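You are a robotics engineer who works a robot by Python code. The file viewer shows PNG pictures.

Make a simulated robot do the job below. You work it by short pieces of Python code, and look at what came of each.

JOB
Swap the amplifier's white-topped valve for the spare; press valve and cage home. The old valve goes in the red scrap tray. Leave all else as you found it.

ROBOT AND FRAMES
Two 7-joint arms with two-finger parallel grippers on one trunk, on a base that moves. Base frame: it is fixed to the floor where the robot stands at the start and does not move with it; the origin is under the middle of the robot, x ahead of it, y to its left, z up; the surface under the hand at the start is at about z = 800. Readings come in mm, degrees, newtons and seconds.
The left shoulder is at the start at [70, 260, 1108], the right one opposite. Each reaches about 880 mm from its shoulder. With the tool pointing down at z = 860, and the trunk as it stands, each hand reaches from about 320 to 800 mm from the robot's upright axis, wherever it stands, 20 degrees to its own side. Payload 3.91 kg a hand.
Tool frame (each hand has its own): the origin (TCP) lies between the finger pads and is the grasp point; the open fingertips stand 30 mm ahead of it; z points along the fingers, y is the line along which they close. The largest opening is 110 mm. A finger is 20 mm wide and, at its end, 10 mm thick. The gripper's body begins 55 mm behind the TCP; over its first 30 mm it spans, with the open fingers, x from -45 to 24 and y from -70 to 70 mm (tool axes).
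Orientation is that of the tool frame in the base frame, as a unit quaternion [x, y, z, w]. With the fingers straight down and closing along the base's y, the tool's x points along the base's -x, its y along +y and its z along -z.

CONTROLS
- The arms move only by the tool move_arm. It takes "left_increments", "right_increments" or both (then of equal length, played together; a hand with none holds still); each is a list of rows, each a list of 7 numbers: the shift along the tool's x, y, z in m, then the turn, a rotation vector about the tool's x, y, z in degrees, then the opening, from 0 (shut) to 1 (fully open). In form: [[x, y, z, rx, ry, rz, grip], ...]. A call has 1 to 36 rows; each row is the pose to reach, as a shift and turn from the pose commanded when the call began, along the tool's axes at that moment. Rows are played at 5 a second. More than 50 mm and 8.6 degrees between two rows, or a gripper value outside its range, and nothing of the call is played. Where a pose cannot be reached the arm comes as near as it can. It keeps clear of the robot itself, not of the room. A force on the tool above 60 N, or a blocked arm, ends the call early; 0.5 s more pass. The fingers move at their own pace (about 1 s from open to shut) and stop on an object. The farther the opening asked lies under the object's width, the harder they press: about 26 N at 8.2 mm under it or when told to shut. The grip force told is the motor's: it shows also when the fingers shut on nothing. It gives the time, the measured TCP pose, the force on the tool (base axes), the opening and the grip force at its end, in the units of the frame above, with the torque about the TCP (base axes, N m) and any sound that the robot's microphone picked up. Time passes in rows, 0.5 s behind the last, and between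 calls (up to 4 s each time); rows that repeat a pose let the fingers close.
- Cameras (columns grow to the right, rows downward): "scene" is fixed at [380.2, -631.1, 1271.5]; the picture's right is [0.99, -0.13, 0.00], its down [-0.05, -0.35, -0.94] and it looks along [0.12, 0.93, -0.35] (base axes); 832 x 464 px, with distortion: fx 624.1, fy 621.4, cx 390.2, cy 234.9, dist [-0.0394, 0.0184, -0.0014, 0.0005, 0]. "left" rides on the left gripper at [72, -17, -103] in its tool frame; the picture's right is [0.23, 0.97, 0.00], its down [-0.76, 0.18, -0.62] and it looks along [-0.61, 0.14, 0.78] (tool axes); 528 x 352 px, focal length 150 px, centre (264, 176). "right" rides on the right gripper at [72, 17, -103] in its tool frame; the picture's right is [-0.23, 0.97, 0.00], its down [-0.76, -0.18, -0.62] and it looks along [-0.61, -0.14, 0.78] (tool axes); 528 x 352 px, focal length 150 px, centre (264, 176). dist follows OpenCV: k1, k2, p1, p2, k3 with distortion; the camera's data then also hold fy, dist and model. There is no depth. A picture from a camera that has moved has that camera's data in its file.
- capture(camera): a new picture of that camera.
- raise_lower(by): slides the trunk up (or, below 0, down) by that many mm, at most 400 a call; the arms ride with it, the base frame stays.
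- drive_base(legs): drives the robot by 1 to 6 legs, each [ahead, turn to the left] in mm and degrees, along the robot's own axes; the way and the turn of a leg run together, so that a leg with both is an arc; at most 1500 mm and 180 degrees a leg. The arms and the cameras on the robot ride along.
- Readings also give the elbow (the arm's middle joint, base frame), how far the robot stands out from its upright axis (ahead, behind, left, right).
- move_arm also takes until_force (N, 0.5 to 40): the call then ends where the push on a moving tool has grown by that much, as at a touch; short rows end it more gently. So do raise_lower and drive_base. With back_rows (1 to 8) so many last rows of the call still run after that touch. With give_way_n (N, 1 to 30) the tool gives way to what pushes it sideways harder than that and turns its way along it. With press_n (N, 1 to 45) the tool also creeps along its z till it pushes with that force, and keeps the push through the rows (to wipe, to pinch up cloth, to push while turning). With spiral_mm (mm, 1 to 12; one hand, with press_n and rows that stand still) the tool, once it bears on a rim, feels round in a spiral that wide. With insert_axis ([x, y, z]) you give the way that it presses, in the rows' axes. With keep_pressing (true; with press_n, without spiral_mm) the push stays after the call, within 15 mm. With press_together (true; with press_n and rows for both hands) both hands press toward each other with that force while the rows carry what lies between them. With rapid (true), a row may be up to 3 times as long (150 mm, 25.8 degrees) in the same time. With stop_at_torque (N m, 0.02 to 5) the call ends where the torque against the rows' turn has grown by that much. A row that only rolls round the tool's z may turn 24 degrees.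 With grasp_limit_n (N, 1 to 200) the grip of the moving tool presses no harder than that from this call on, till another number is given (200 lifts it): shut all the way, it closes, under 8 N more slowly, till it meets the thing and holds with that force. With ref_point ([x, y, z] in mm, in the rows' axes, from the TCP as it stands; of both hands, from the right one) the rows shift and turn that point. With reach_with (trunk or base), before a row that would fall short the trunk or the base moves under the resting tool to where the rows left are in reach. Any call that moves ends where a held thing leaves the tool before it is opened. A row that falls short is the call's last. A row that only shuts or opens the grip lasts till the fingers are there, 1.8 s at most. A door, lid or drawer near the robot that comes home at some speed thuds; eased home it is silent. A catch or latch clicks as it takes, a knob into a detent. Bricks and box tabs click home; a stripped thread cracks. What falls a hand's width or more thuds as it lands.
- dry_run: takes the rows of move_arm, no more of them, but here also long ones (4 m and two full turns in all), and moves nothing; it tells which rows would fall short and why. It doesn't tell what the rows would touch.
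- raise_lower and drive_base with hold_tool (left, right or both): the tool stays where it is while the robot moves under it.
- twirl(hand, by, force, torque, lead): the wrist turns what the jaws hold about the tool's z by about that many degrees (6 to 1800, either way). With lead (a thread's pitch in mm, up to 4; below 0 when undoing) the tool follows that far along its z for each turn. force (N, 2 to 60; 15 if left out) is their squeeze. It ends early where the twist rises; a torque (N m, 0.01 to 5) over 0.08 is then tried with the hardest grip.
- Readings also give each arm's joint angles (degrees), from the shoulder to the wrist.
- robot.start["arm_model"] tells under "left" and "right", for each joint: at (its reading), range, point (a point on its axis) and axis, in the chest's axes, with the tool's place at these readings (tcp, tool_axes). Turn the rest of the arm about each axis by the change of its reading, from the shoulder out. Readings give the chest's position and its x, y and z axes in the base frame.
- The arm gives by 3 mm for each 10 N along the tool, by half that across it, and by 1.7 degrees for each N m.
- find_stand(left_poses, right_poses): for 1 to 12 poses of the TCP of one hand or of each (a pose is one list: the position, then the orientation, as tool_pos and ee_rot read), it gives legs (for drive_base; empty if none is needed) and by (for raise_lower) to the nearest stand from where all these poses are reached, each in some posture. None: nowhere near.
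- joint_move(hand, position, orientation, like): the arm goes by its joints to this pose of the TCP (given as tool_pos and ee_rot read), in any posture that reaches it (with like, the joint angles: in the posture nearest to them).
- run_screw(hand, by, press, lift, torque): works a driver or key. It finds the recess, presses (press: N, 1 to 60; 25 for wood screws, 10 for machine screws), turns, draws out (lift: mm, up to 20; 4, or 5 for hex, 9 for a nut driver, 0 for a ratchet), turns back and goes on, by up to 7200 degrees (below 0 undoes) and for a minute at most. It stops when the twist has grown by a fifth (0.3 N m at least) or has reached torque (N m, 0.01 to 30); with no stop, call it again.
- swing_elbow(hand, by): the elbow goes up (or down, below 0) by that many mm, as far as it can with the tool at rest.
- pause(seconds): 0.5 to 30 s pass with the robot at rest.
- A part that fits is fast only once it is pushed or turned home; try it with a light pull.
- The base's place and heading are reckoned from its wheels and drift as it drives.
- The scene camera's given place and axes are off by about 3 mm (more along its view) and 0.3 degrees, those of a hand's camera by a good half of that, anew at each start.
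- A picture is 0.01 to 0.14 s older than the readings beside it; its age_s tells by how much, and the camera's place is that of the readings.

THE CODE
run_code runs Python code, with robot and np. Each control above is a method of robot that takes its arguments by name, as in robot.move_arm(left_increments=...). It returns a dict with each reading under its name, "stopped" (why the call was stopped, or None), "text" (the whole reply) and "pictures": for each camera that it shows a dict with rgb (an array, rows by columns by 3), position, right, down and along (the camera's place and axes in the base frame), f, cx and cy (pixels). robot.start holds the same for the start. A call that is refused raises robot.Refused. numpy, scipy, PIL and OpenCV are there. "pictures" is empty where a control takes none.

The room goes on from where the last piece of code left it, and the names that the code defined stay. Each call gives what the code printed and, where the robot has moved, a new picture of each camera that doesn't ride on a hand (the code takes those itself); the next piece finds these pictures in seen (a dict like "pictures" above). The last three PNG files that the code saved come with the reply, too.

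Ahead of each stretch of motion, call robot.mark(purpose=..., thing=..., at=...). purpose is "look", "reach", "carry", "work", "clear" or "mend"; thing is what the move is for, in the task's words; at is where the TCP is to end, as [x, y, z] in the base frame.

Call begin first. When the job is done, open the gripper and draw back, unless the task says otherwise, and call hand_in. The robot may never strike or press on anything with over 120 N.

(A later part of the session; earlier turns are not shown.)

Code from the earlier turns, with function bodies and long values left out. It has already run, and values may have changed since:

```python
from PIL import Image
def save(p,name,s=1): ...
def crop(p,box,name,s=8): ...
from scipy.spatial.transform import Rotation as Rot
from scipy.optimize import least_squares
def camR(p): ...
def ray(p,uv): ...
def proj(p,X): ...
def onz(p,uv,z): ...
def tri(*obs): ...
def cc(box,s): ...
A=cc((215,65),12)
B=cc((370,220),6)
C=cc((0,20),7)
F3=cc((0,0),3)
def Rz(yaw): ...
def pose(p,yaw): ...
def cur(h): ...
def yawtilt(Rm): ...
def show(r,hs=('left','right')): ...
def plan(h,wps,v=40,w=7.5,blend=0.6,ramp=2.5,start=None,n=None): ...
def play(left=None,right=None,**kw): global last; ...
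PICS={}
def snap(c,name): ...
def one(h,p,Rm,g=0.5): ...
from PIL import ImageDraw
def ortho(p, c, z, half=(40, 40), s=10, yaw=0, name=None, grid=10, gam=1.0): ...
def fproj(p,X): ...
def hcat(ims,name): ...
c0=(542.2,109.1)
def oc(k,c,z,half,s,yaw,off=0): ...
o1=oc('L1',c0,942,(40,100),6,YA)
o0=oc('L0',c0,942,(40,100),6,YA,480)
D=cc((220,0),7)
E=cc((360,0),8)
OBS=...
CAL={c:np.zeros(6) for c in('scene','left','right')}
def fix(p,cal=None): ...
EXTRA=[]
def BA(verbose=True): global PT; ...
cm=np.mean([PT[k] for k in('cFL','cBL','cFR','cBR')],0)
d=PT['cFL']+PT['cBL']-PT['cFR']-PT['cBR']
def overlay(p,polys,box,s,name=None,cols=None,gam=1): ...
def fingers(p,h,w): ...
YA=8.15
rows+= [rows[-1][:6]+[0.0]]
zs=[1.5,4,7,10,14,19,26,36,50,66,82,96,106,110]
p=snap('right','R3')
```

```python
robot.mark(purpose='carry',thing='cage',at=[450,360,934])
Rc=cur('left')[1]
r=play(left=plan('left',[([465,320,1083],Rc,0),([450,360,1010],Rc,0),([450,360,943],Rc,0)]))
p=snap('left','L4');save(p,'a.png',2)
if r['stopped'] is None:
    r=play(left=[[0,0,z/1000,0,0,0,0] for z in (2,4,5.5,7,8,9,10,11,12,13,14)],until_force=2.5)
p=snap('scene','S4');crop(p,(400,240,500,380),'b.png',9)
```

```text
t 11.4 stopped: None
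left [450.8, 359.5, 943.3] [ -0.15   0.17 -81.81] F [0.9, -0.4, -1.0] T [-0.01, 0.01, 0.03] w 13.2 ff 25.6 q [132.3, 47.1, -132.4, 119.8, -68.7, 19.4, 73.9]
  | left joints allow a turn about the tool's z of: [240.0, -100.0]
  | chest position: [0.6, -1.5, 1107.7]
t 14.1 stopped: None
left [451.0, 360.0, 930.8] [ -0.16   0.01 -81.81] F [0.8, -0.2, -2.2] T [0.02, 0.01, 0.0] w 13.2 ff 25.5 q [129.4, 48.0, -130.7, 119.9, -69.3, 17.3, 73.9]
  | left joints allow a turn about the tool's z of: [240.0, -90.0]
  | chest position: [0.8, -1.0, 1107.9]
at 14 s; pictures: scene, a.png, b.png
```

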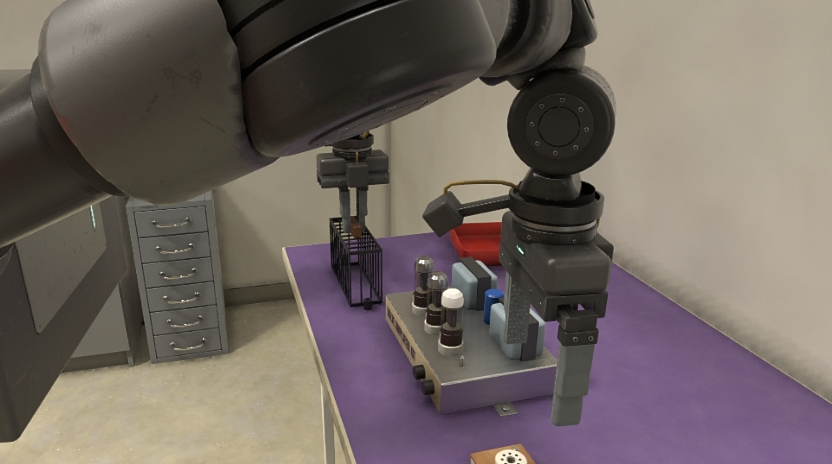

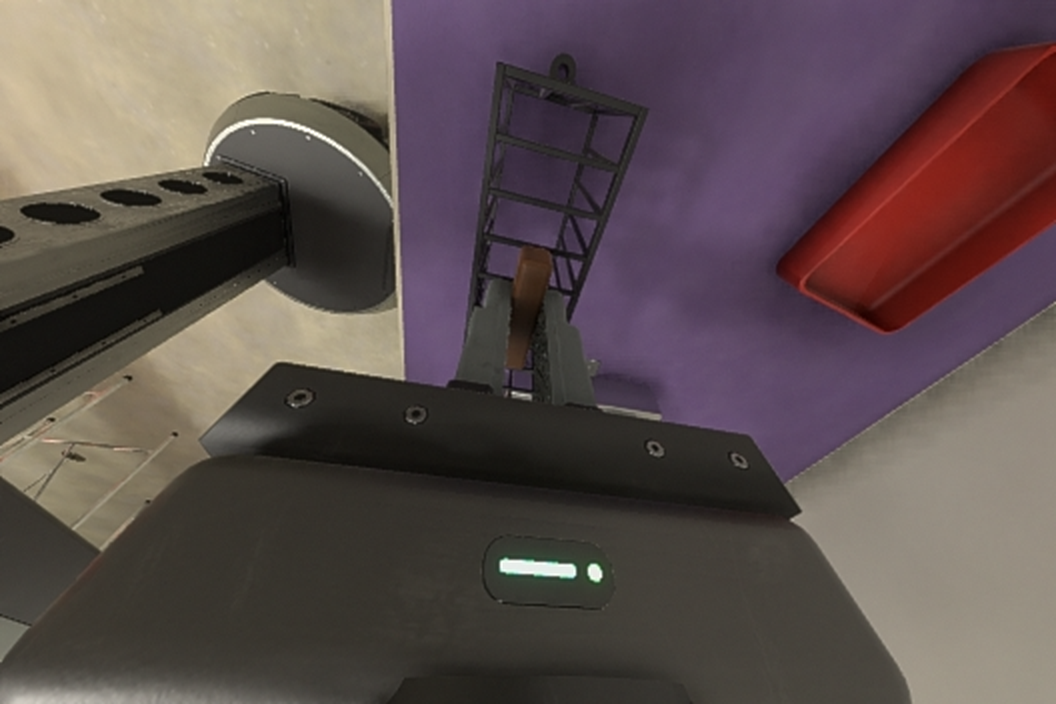

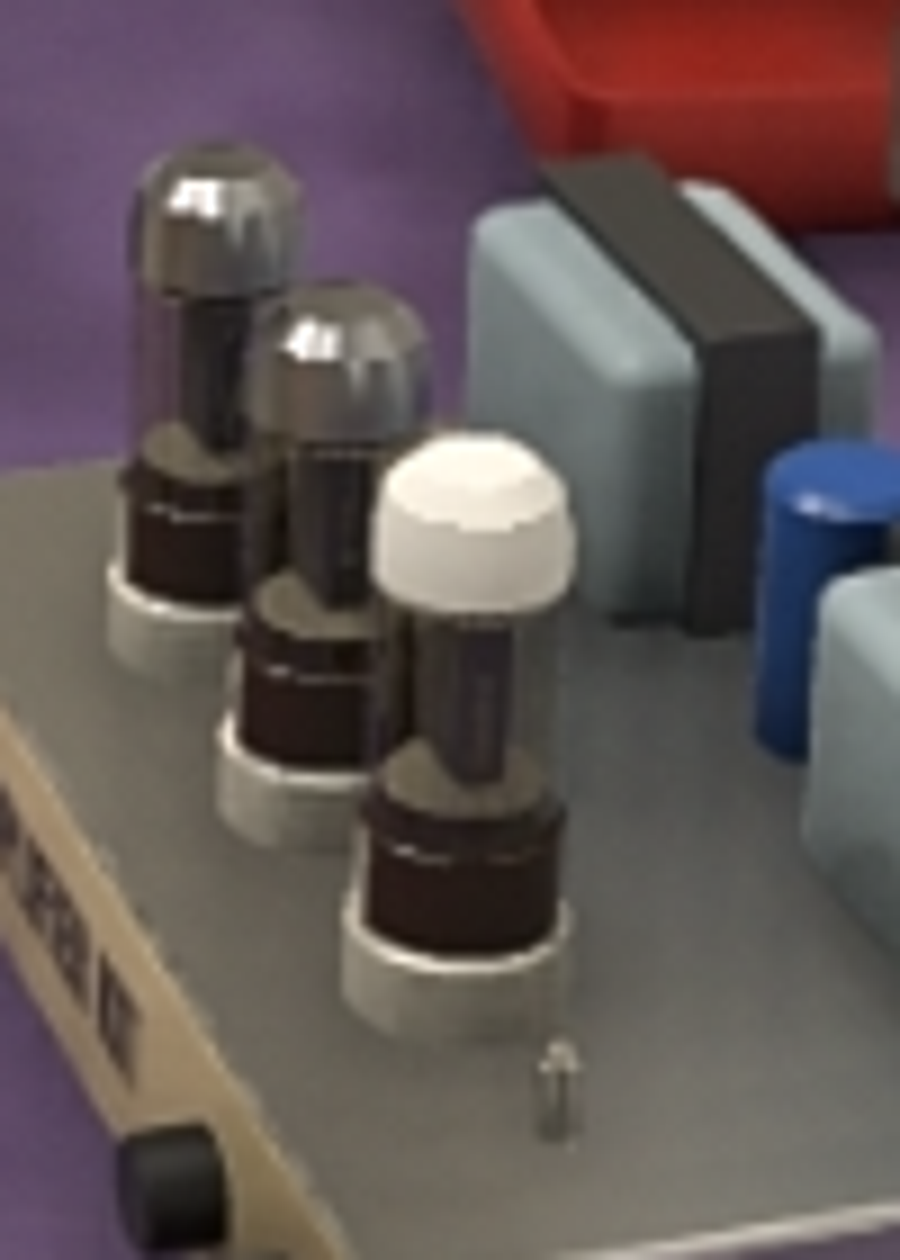

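```python
r=play(left=[[0,0,z/1000,0,0,0,0] for z in (1,2,3,4,5,6,7,8)],until_force=2.5)
p=snap('left','L5');crop(p,(190,0,380,220),'a.png',5)
```

```text
t 15.2 stopped: stopped in row 3 (left hand): the force on the tool changed by as much as was asked; the commanded pose now lies on the row's line, as far along as the tool got
left [451.1, 358.6, 929.9] [ -0.15   0.17 -81.81] F [0.6, -1.0, -2.1] T [0.04, -0.02, 0.0] w 13.2 ff 25.8 q [129.2, 47.9, -130.6, 119.8, -69.3, 17.1, 74.0]
  | left joints allow a turn about the tool's z of: [240.0, -90.0]
  | chest position: [0.8, -1.3, 1107.8]
  | stopped in row 3 (left hand): the force on the tool changed by as much as was asked; the commanded pose now lies on the row's line, as far along as the tool got
at 15 s; pictures: scene, a.png
```

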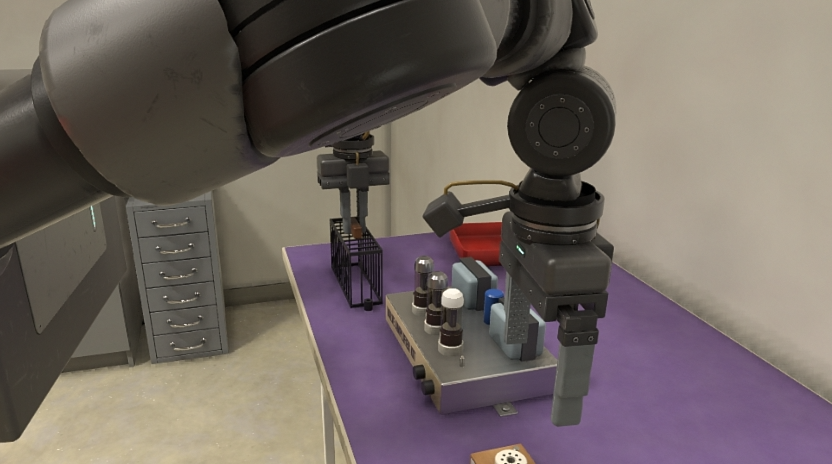

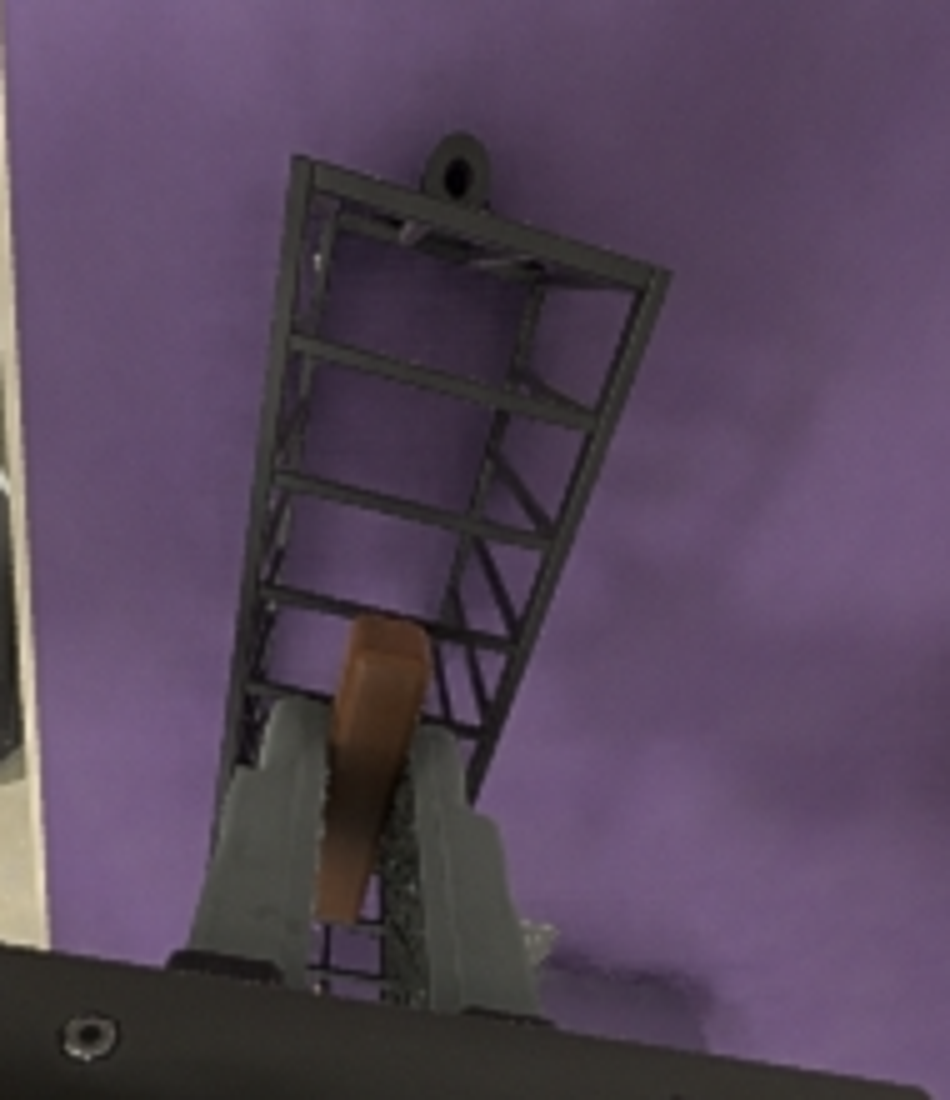

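```python
CAGE_PARK=cur('left')
G=cc((190,0),5);H9=cc((400,240),9);E7=cc((360,0),7)
OBS['cFL'].append(('L2',G(292,155)));OBS['cBL'].append(('L2',G(672,271)));OBS['slL'].append(('L2',G(458,175)))
OBS['blue'].append(('L2',G(662,712)));OBS['tabL'].append(('L3',G(563,100)));OBS['chBL'].append(('L3',G(791,206)));OBS['chFL'].append(('L3',G(334,62)))
OBS['postR']=[('S4',H9(560,1045)),('R3',E7(418,503))]
BA()
def circ(c,z,r,n=40):
    a=np.linspace(0,2*np.pi,n);return np.stack([c[0]+r*np.cos(a),c[1]+r*np.sin(a),np.full(n,z)],1)
V=np.array([550.4,55.8])
mod=[circ(V,841,17),circ(V,853,17),circ(V,874,15),circ(V,908,15),circ(V,927,5)]
hcat([overlay(fix('S4'),mod,(425,280,480,370),12),overlay(fix('R3'),mod,(400,20,528,100),8)],'a.png')
crop(PICS['L0'],(245,135,330,200),'b.png',12)
```

```text
scene [ 3.47  0.11  5.25 -0.28 -0.13 -0.02] [2.13 2.03 3.36 0.15 0.13 0.16]
left [ 3.73 -0.04 -0.14 -0.48 -0.12  0.3 ] [0.74 0.96 1.18 0.12 0.11 0.12]
right [-1.    0.86  1.31 -0.1  -0.03  0.06] [1.22 1.03 1.41 0.14 0.13 0.12]
cFL [505.19 189.25 938.11] [0.58 0.45 1.7 ]
cBL [558.52 196.93 938.76] [0.79 0.52 1.71]
cFR [528.77  22.27 939.06] [0.8  0.88 1.51]
cBR [582.5   29.94 940.08] [0.86 0.83 1.5 ]
slL [530.16 203.51 856.66] [0.66 0.5  2.43]
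slR [557.21  15.11 859.46] [1.01 1.72 2.19]
blue [626.84 121.92 885.45] [0.98 0.72 1.69]
tabL [565.37 252.   803.16] [0.82 0.66 2.81]
tabR [605.28 -19.86 799.84] [1.25 1.62 2.38]
chBL [644.63 249.98 845.48] [1.35 0.79 2.66]
chFR [525.58 -17.31 840.39] [0.82 0.93 1.74]
chFL [489.65 226.92 838.71] [0.59 0.46 1.99]
blk [ 571.52 -140.3   828.45] [1.03 1.24 1.81]
postR [557.    15.98 856.15] [1.02 1.73 2.21]
   cFL L1 [-0.42  1.11]
   cFL L2 [ 1.26 -0.71]
   cBL L1 [-0.78  0.85]
   cBL L2 [ 0.4  -0.77]
   cFR S0 [ 0.69 -0.13]
   slL L1 [-0.06  1.1 ]
   slL L2 [ 0.29 -0.62]
   blue L1 [-0.4   0.65]
   blue L0 [0.75 0.51]
   chBL L1 [0.46 0.45]
   chBL L3 [-0.51 -0.4 ]
at 15 s; pictures: a.png, b.png
```

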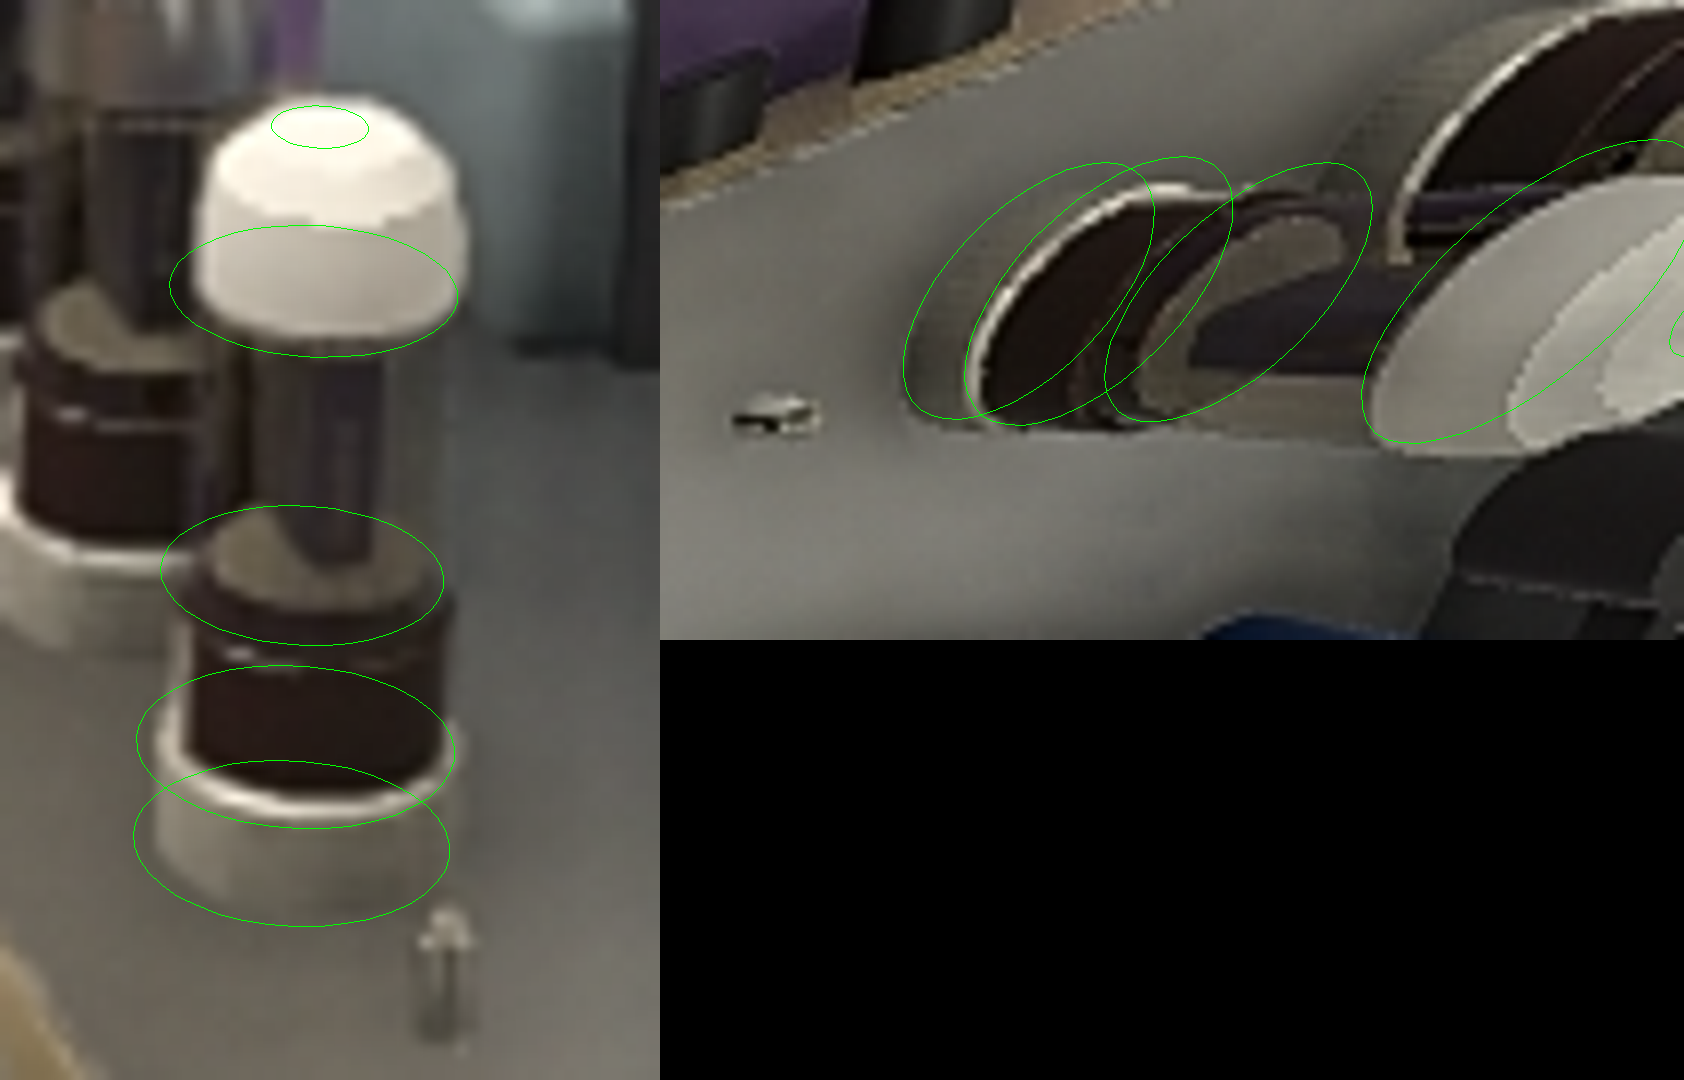

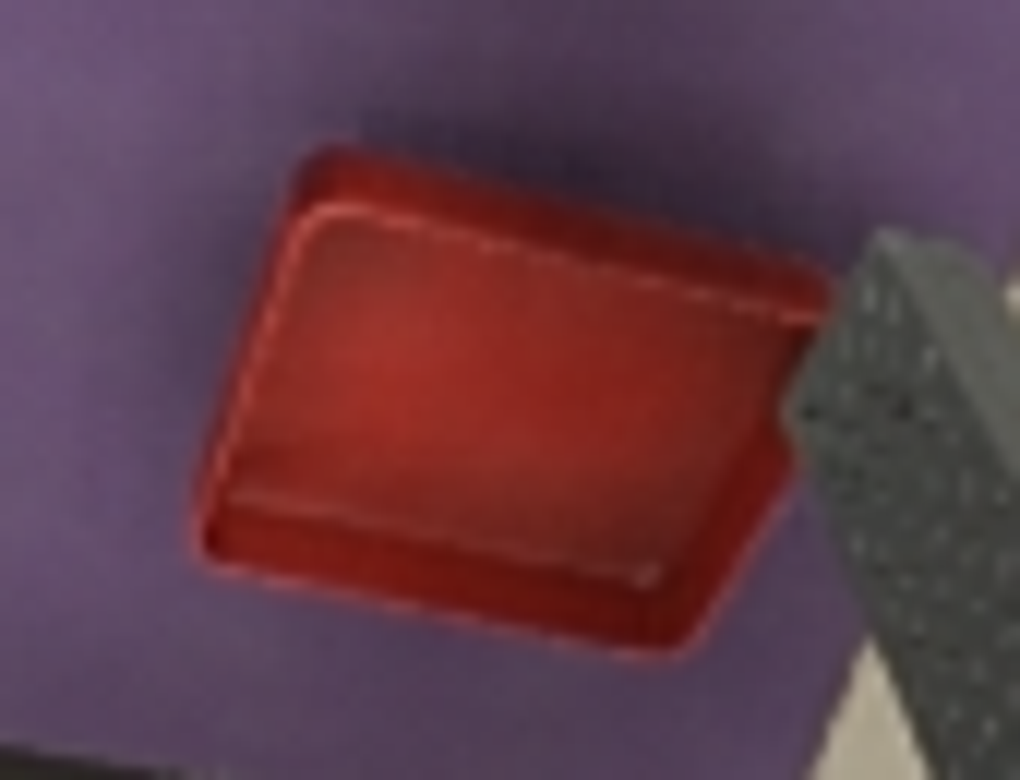

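```python
T12=cc((245,135),12);F2=cc((0,0),2)
print('tray FR',tri((fix('L0'),T12(308,210)),(fix('S0'),B(553,180)),(fix('L4'),F2(800,288))))
print('tray BR',tri((fix('L0'),T12(200,557)),(fix('L4'),F2(890,332))))
robot.mark(purpose='clear',thing='cage',at=[451,359,985])
r=play(left=[[0,0,0,0,0,0,0.42]])
p=snap('left','L6')
robot.mark(purpose='reach',thing='white-topped valve',at=[551,57,918])
p0,Rc=cur('left')
r=play(left=plan('left',[(p0+[0,0,70],Rc,0.42),([551,57,1000],Rz(YA-90),0.45),([551,57,972],Rz(YA-90),0.45)],blend=0.45))
p=snap('left','L7');crop(p,(190,0,380,220),'a.png',6)
p=snap('scene','S7');crop(p,(400,220,510,380),'b.png',8)
p=snap('right','R7')
```

```text
tray FR (array([655.75, 405.29, 836.97]), array([1.2 , 2.68, 1.41]))
tray BR (array([773.42, 401.78, 832.72]), array([0.76, 0.26]))
t 16.0 stopped: None
left [450.1, 359.7, 929.3] [ -0.15   0.17 -81.81] F [-0.4, -0.1, -0.7] T [0.0, 0.0, 0.0] w 46.5 ff 0.2 q [129.2, 48.0, -130.7, 120.0, -69.3, 17.1, 74.0]
  | left_mean force: [-0.15, 0.2, -0.54]
  | right_mean force: [-0.06, 0.07, -0.18]
  | left joints allow a turn about the tool's z of: [240.0, -90.0]
  | chest position: [0.7, -1.4, 1107.9]
t 19.0 stopped: None
left [551.3, 56.5, 973.2] [  0.3   -0.35 -81.81] F [0.9, 0.5, 0.7] T [-0.02, -0.01, 0.0] w 49.4 ff 0.0 q [120.9, 2.8, -118.0, 85.4, -65.9, 32.6, 90.3]
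  | left joints allow a turn about the tool's z of: [280.0, -80.0]
  | chest position: [0.2, 1.0, 1107.5]
at 19 s; pictures: scene, a.png, b.png
```

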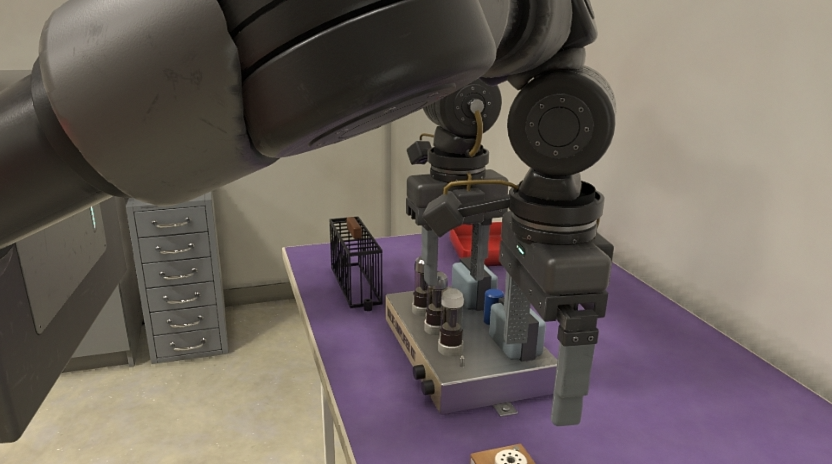

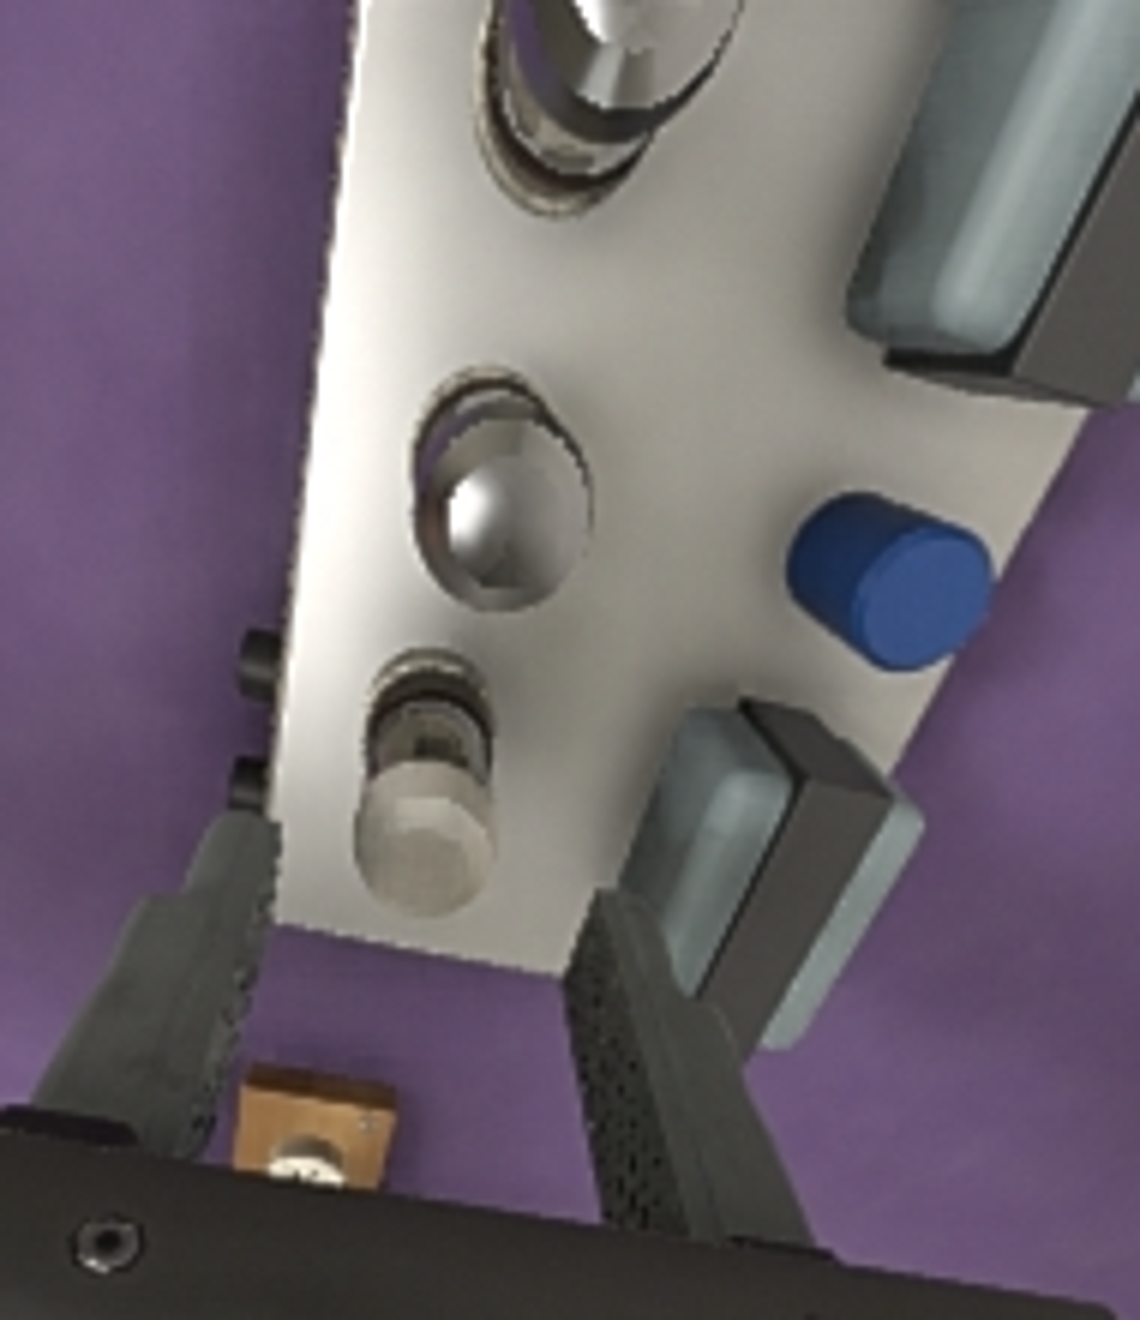

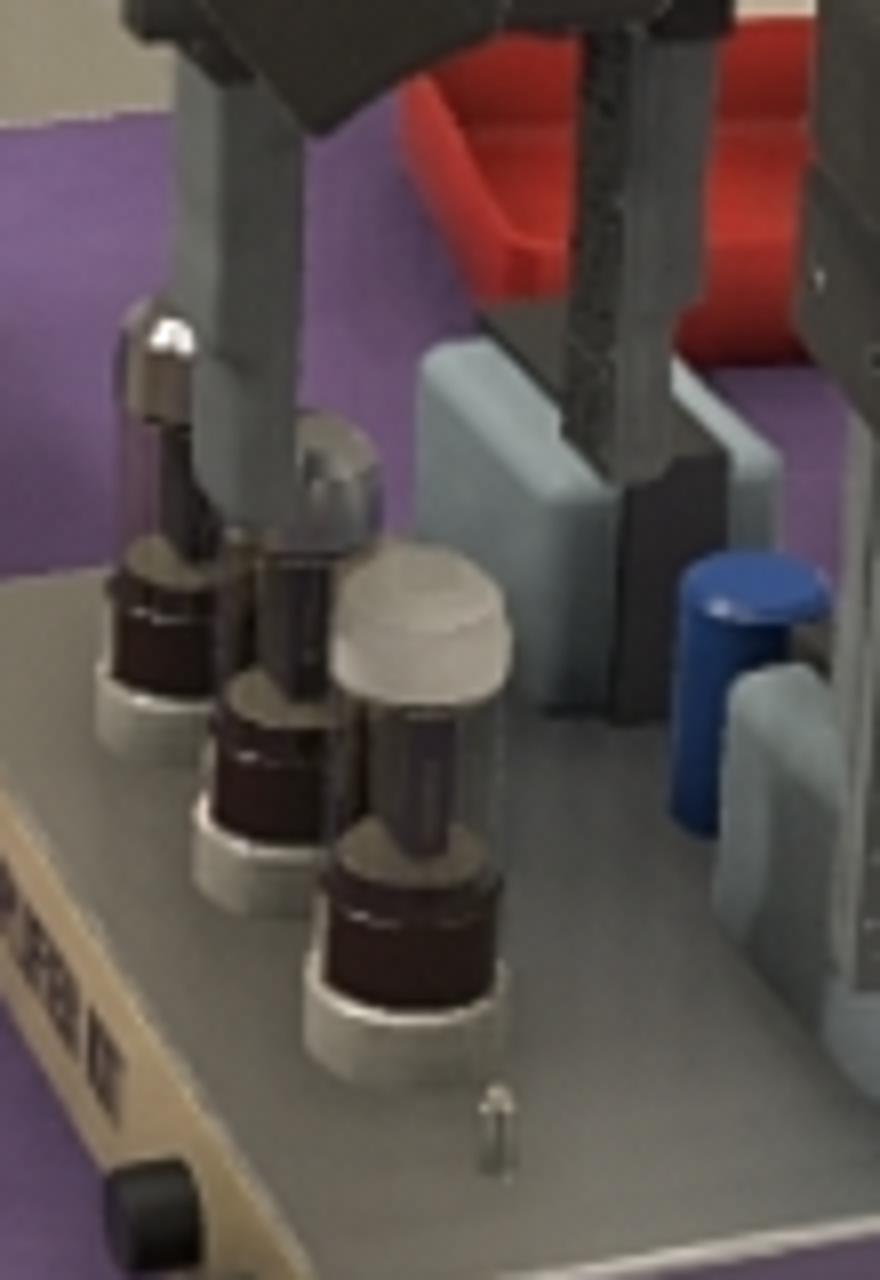

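```python
OFF={}
def fix(p,cal=None,off=None):
    k=p if isinstance(p,str) else None
    if k:p=PICS[k]
    e=(CAL if cal is None else cal)[p['cam']];Rm=camR(p)
    o=(OFF if off is None else off).get(k,np.zeros(6))
    q=dict(p);q['position']=np.array(p['position'])+Rm.T@e[:3]+o[:3]
    R2=Rot.from_rotvec(e[3:]+o[3:],degrees=True).as_matrix().T@Rm
    q['right'],q['down'],q['along']=R2;return q
TOOLOBS=[] # (picture, hand, tool point, uv, sigma)
def BA(verbose=True):
    global PT,OFF
    names=list(OBS);X0=np.concatenate([tri(*[(PICS[k],uv) for k,uv in OBS[n]])[0] for n in names])
    ks=sorted({k for n in names for k,_ in OBS[n] if k[0]!='S'});n0=18+3*len(names)
    def res(x,det=False):
        cal={c:x[6*i:6*i+6] for i,c in enumerate(CAL)};out=[];F={}
        off={k:x[n0+6*i:n0+6*i+6] for i,k in enumerate(ks)}
        for i,n in enumerate(names):
            for k,uv in OBS[n]:
                if k not in F:F[k]=fix(k,cal,off)
                e=fproj(F[k],x[18+3*i:21+3*i])[0]-uv;out.append(e/0.35)
                if det and np.linalg.norm(e)>0.6:print('  ',n,k,e)
        for k,h,X,uv,sg in TOOLOBS:
            t,Rm=PICS[k]['tcp'][h];e=fproj(fix(k,cal,{}),t+Rm.apply(X))[0]-uv;out.append(e/sg)
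            if det:print('  tool',k,X,e)
        out+=[cal['scene']/[2.5,2.5,4,.25,.25,.25],cal['left']/[1.4,1.4,2.2,.15,.15,.15],cal['right']/[1.4,1.4,2.2,.15,.15,.15]]
        out+=[off[k]/[.55,.55,.55,.08,.08,.08] for k in ks]
        return np.concatenate(out)
    s=least_squares(res,np.concatenate([np.zeros(18),X0,np.zeros(6*len(ks))]),loss='soft_l1',f_scale=2)
    sd=np.sqrt(np.diag(np.linalg.inv(s.jac.T@s.jac)))
    for i,c in enumerate(CAL):CAL[c]=s.x[6*i:6*i+6];print(c,CAL[c],sd[6*i:6*i+6])
    PT={n:s.x[18+3*i:21+3*i] for i,n in enumerate(names)}
    OFF={k:s.x[n0+6*i:n0+6*i+6] for i,k in enumerate(ks)}
    if verbose:
        for i,n in enumerate(names):print(n,PT[n],sd[18+3*i:21+3*i])
        for k in ks:print(k,OFF[k])
    res(s.x,True)
for k in PICS:
    p=PICS[k]
    if p['cam']!='scene':
        t,Rm=p['tcp'][p['cam']];print(k,Rm.inv().apply(p['position']-t),np.round(Rm.inv().apply(p['along']),4).tolist())
G6=cc((190,0),6)
OBS['blue'].append(('L7',G6(925,595)))
R6=cc((160,110),6)
TOOLOBS+=[('R0','right',[10,55,30],R6(968,113),0.5),('R0','right',[-10,55,30],R6(970,228),0.5),('R0','right',[10,-55,30],R6(295,262),0.5),('R0','right',[-10,-55,30],R6(338,355),0.5)]
crop(PICS['L0'],(170,110,350,200),'b.png',8)
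BA()
V=np.array([551.3,56.5])
mod=[circ(V,841,16.3),circ(V,853,16.3),circ(V,909,14),circ(V,921,12.5),circ(V,927,5)]
hcat([overlay(fix('S7'),mod,(425,280,480,370),10),overlay(fix('L7'),mod+fingers(PICS['L7'],'left',49.4),(225,95,305,175),12)],'a.png')
```

```text
L0 [  72.83  -16.15 -103.9 ] [-0.6075, 0.1401, 0.7819]
R0 [  72.27   17.14 -102.46] [-0.608, -0.1438, 0.7809]
L1 [  74.2   -16.43 -103.77] [-0.6052, 0.1416, 0.7834]
R1 [  72.17   17.14 -102.46] [-0.6081, -0.1439, 0.7808]
L2 [  72.64  -17.58 -101.47] [-0.6063, 0.1414, 0.7826]
L3 [  72.24  -16.12 -104.37] [-0.6066, 0.1419, 0.7822]
R3 [  72.27   17.04 -102.46] [-0.6078, -0.1437, 0.781]
L4 [  72.29  -17.4  -103.84] [-0.6077, 0.1406, 0.7817]
L5 [  73.23  -16.24 -102.14] [-0.6072, 0.142, 0.7817]
L6 [  72.95  -16.39 -102.54] [-0.6093, 0.1402, 0.7804]
L7 [  72.29  -15.35 -102.02] [-0.6056, 0.1398, 0.7833]
R7 [  72.27   17.04 -102.46] [-0.6079, -0.1437, 0.7809]
scene [ 3.57  0.07  6.34 -0.19 -0.21  0.04] [2.04 1.94 2.86 0.14 0.13 0.15]
left [ 2.18 -0.09  0.24 -0.24 -0.02  0.25] [0.78 0.9  1.02 0.13 0.12 0.12]
right [-0.08  0.48  0.66 -0.06  0.05  0.06] [0.46 0.44 0.67 0.14 0.13 0.11]
cFL [504.22 189.36 939.64] [0.61 0.64 1.3 ]
cBL [557.25 197.08 940.26] [0.72 0.69 1.3 ]
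cFR [527.96  23.28 939.99] [0.7  0.8  1.14]
cBR [581.4   30.94 940.89] [0.68 0.73 1.07]
slL [528.96 203.87 859.48] [0.71 0.7  2.09]
slR [556.11  16.08 860.56] [0.88 1.63 1.93]
blue [625.55 122.89 886.49] [0.82 0.74 1.26]
tabL [563.6  251.76 804.95] [0.95 0.88 2.64]
tabR [604.14 -18.6  800.82] [1.09 1.48 2.05]
chBL [642.5  249.79 846.87] [1.36 0.94 2.43]
chFR [524.56 -16.33 841.55] [0.69 0.74 1.35]
chFL [488.17 226.77 840.74] [0.74 0.75 1.54]
blk [ 570.58 -138.91  829.19] [0.82 0.81 1.49]
postR [556.03  16.67 857.42] [1.13 2.92 2.81]
L0 [-0.2   0.16  0.11 -0.    0.04  0.02]
L1 [ 0.22 -0.42  0.32 -0.05  0.02  0.04]
L2 [0.7  0.82 0.09 0.02 0.01 0.04]
L3 [-0.13 -0.27 -0.24 -0.03 -0.03 -0.02]
L7 [-0.65 -0.13 -0.3   0.01 -0.04 -0.03]
R0 [-0.19 -0.08  0.05 -0.    0.01  0.  ]
R3 [ 0.11 -0.02  0.01 -0.01 -0.    0.01]
   cFR S0 [ 0.77 -0.14]
   blue L0 [0.95 0.76]
  tool R0 [10, 55, 30] [ 0.12 -0.01]
  tool R0 [-10, 55, 30] [-0.24  0.28]
  tool R0 [10, -55, 30] [-0.42 -0.22]
  tool R0 [-10, -55, 30] [0.81 0.01]
at 19 s; pictures: b.png, a.png
```

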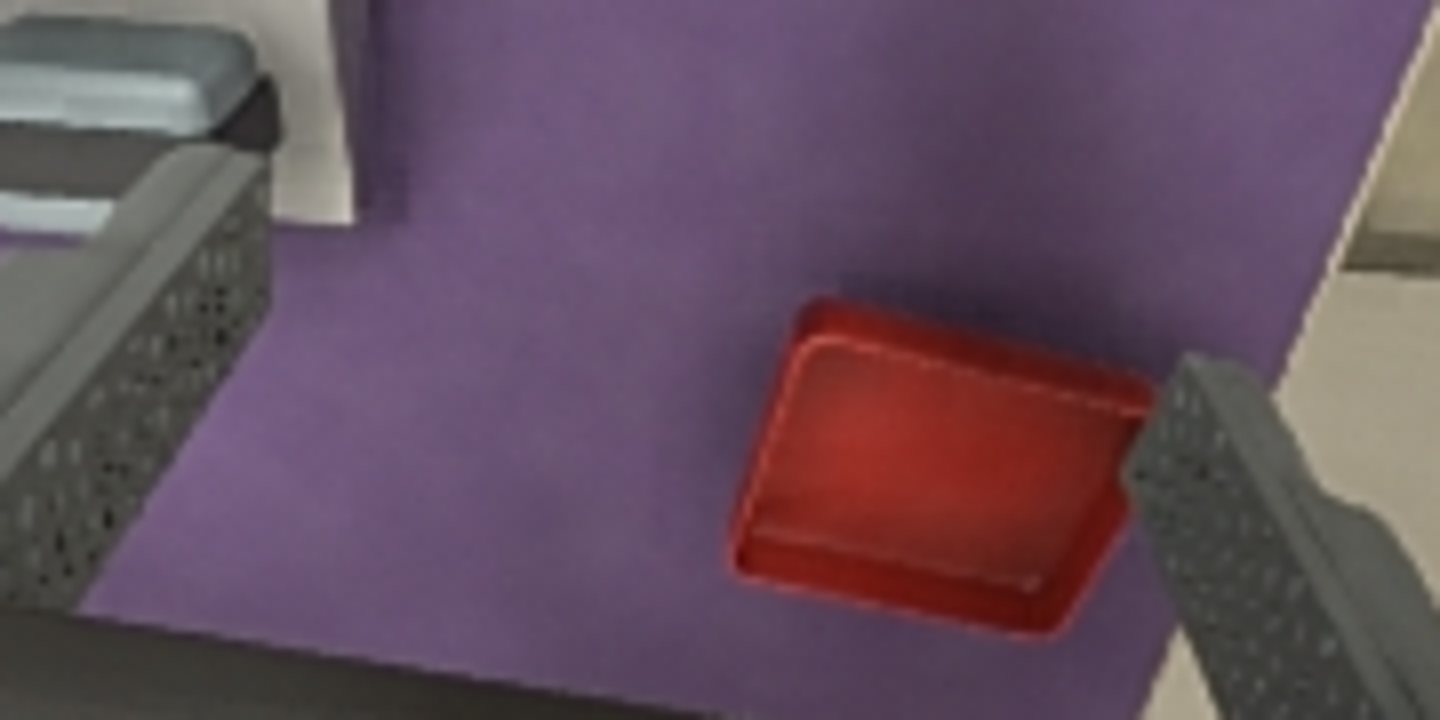

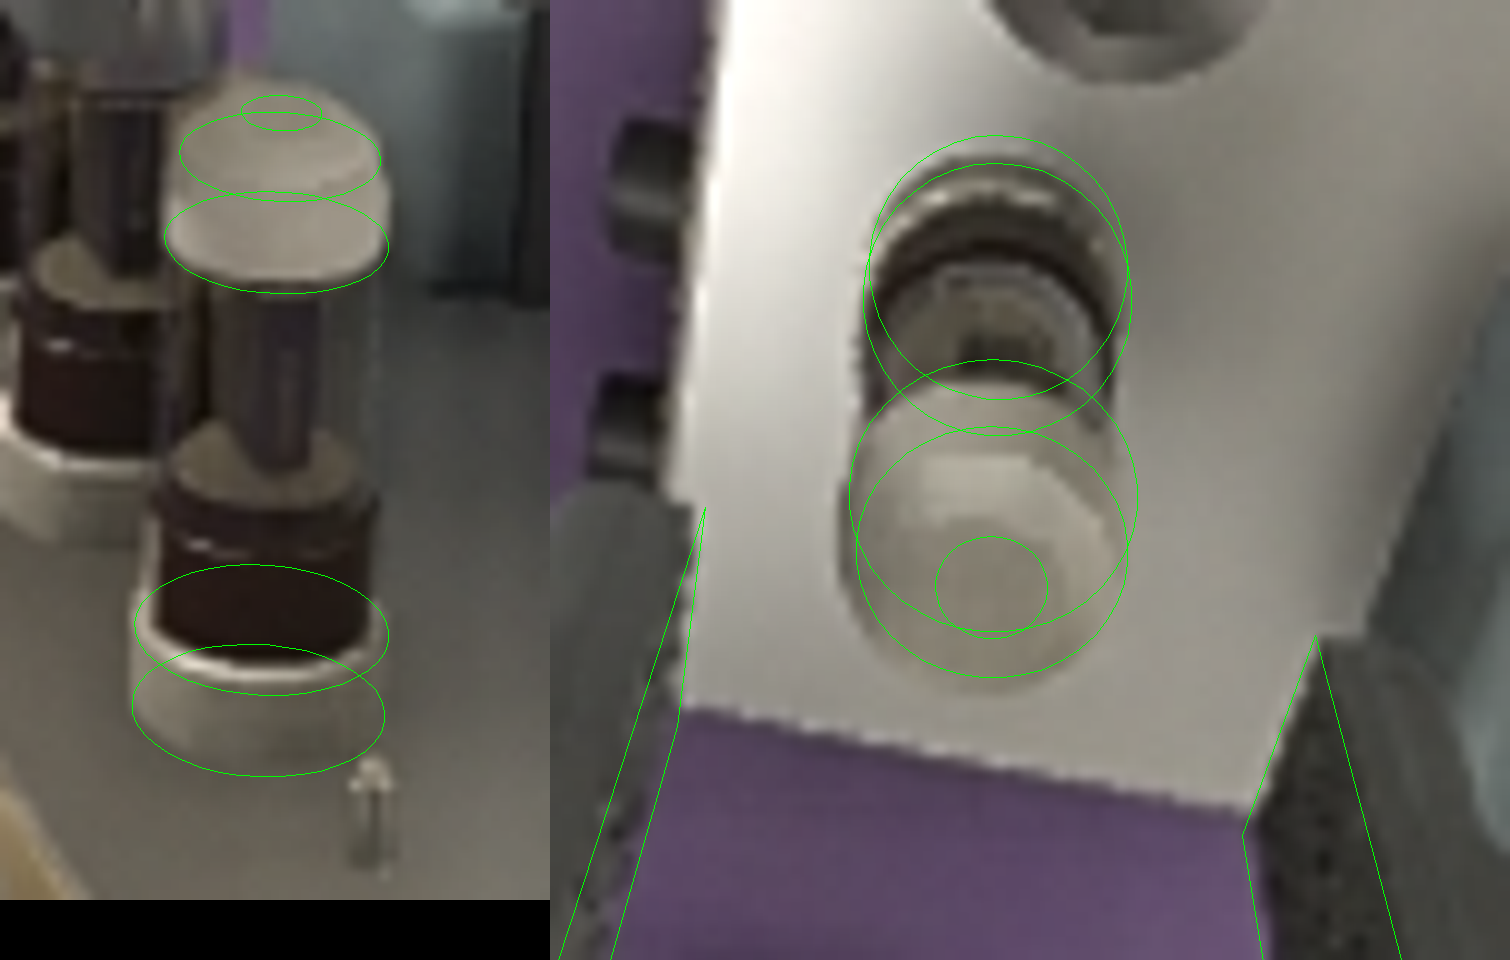

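```python
L8=cc((170,110),8)
TOOLOBS+=[('L0','left',[10,-55,30],L8(270,155),0.5),('L0','left',[-10,-55,30],L8(272,305),0.5),('L0','left',[10,55,30],L8(1187,352),0.5),('L0','left',[-10,55,30],L8(1122,475),0.5)]
rows=plan('left',[([550.7,55.6,917],Rz(YA-90),0.38)],v=20)
rows+= [rows[-1][:6]+[0.0]]
r=play(left=rows)
p=snap('left','L8');crop(p,(190,0,380,220),'a.png',5)
p=snap('scene','S8');crop(p,(400,220,510,380),'b.png',7)
```

```text
t 21.3 stopped: None
left [550.8, 55.6, 915.2] [ -0.29   0.51 -81.81] F [-0.5, 0.5, -0.2] T [0.02, 0.04, -0.02] w 26.2 ff 25.4 q [114.9, 2.3, -118.9, 86.1, -64.3, 26.8, 91.6]
  | left joints allow a turn about the tool's z of: [280.0, -80.0]
  | chest position: [0.2, 0.9, 1107.5]
at 21 s; pictures: scene, a.png, b.png
```

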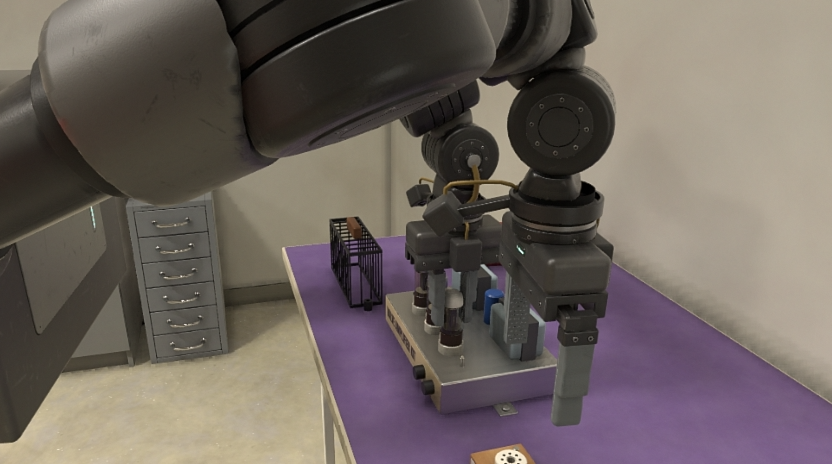

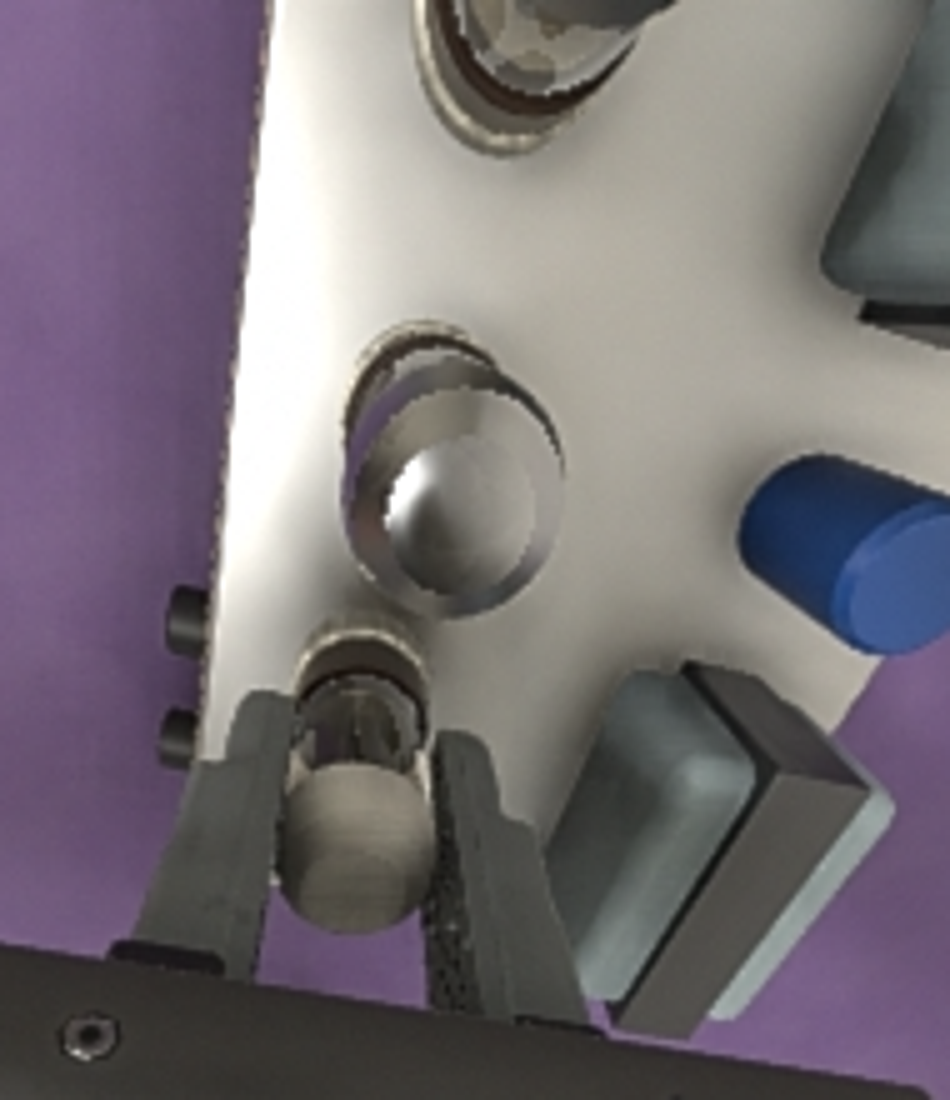

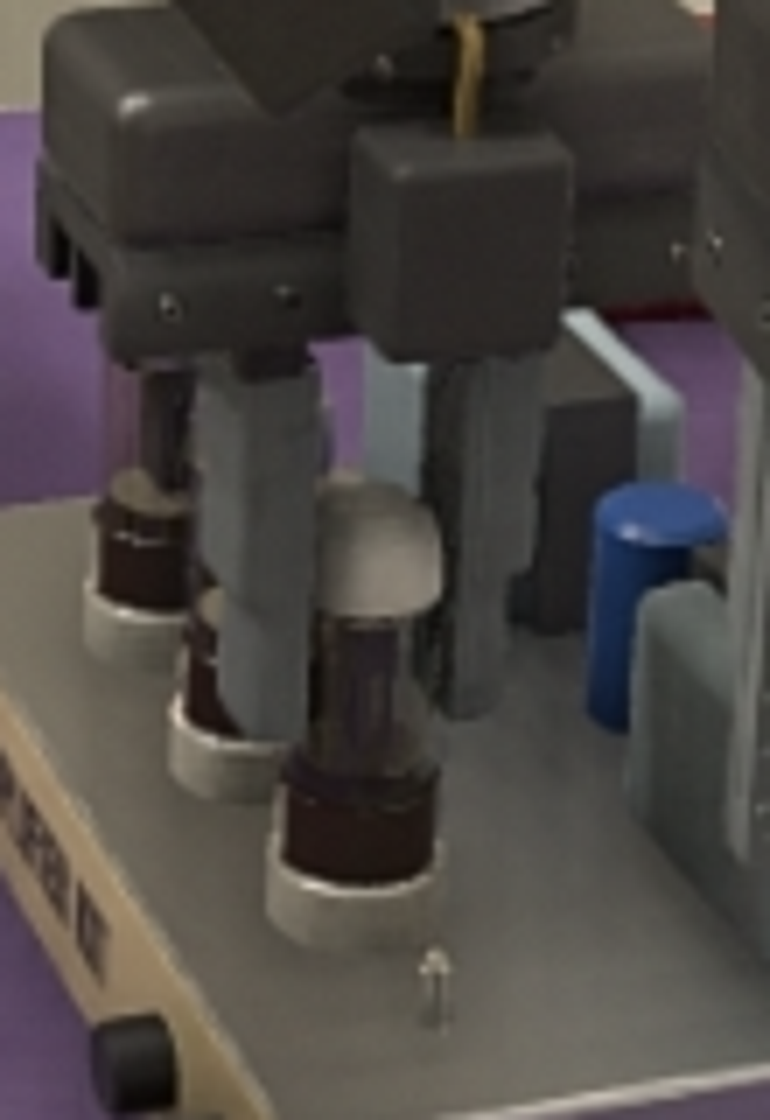

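```python
def rel(h,ds,g):
    Rm=cur(h)[1];return [[float(x) for x in Rm.inv().apply(d)/1000]+[0,0,0,g] for d in ds]
robot.mark(purpose='work',thing='white-topped valve',at=[550.8,55.6,975])
r=play(left=rel('left',[[0,0,z] for z in (1.5,4,7,10,13,17,22,30,41,52,60)],0))
p=snap('left','L9');crop(p,(210,80,320,200),'a.png',8)
p=snap('scene','S9');crop(p,(420,260,490,370),'b.png',12)
p=snap('right','R9');crop(p,(400,0,528,110),'c.png',10)
```

```text
t 23.8 stopped: None
left [550.0, 56.3, 976.5] [ -0.3    0.35 -81.81] F [0.2, -0.1, -0.2] T [-0.01, 0.0, -0.04] w 25.8 ff 26.4 q [121.2, 2.2, -117.8, 84.7, -67.0, 33.6, 89.5]
  | left joints allow a turn about the tool's z of: [280.0, -90.0]
  | chest position: [0.1, 1.0, 1107.4]
  | heard: pop
at 24 s; pictures: scene, a.png, b.png, c.png
```

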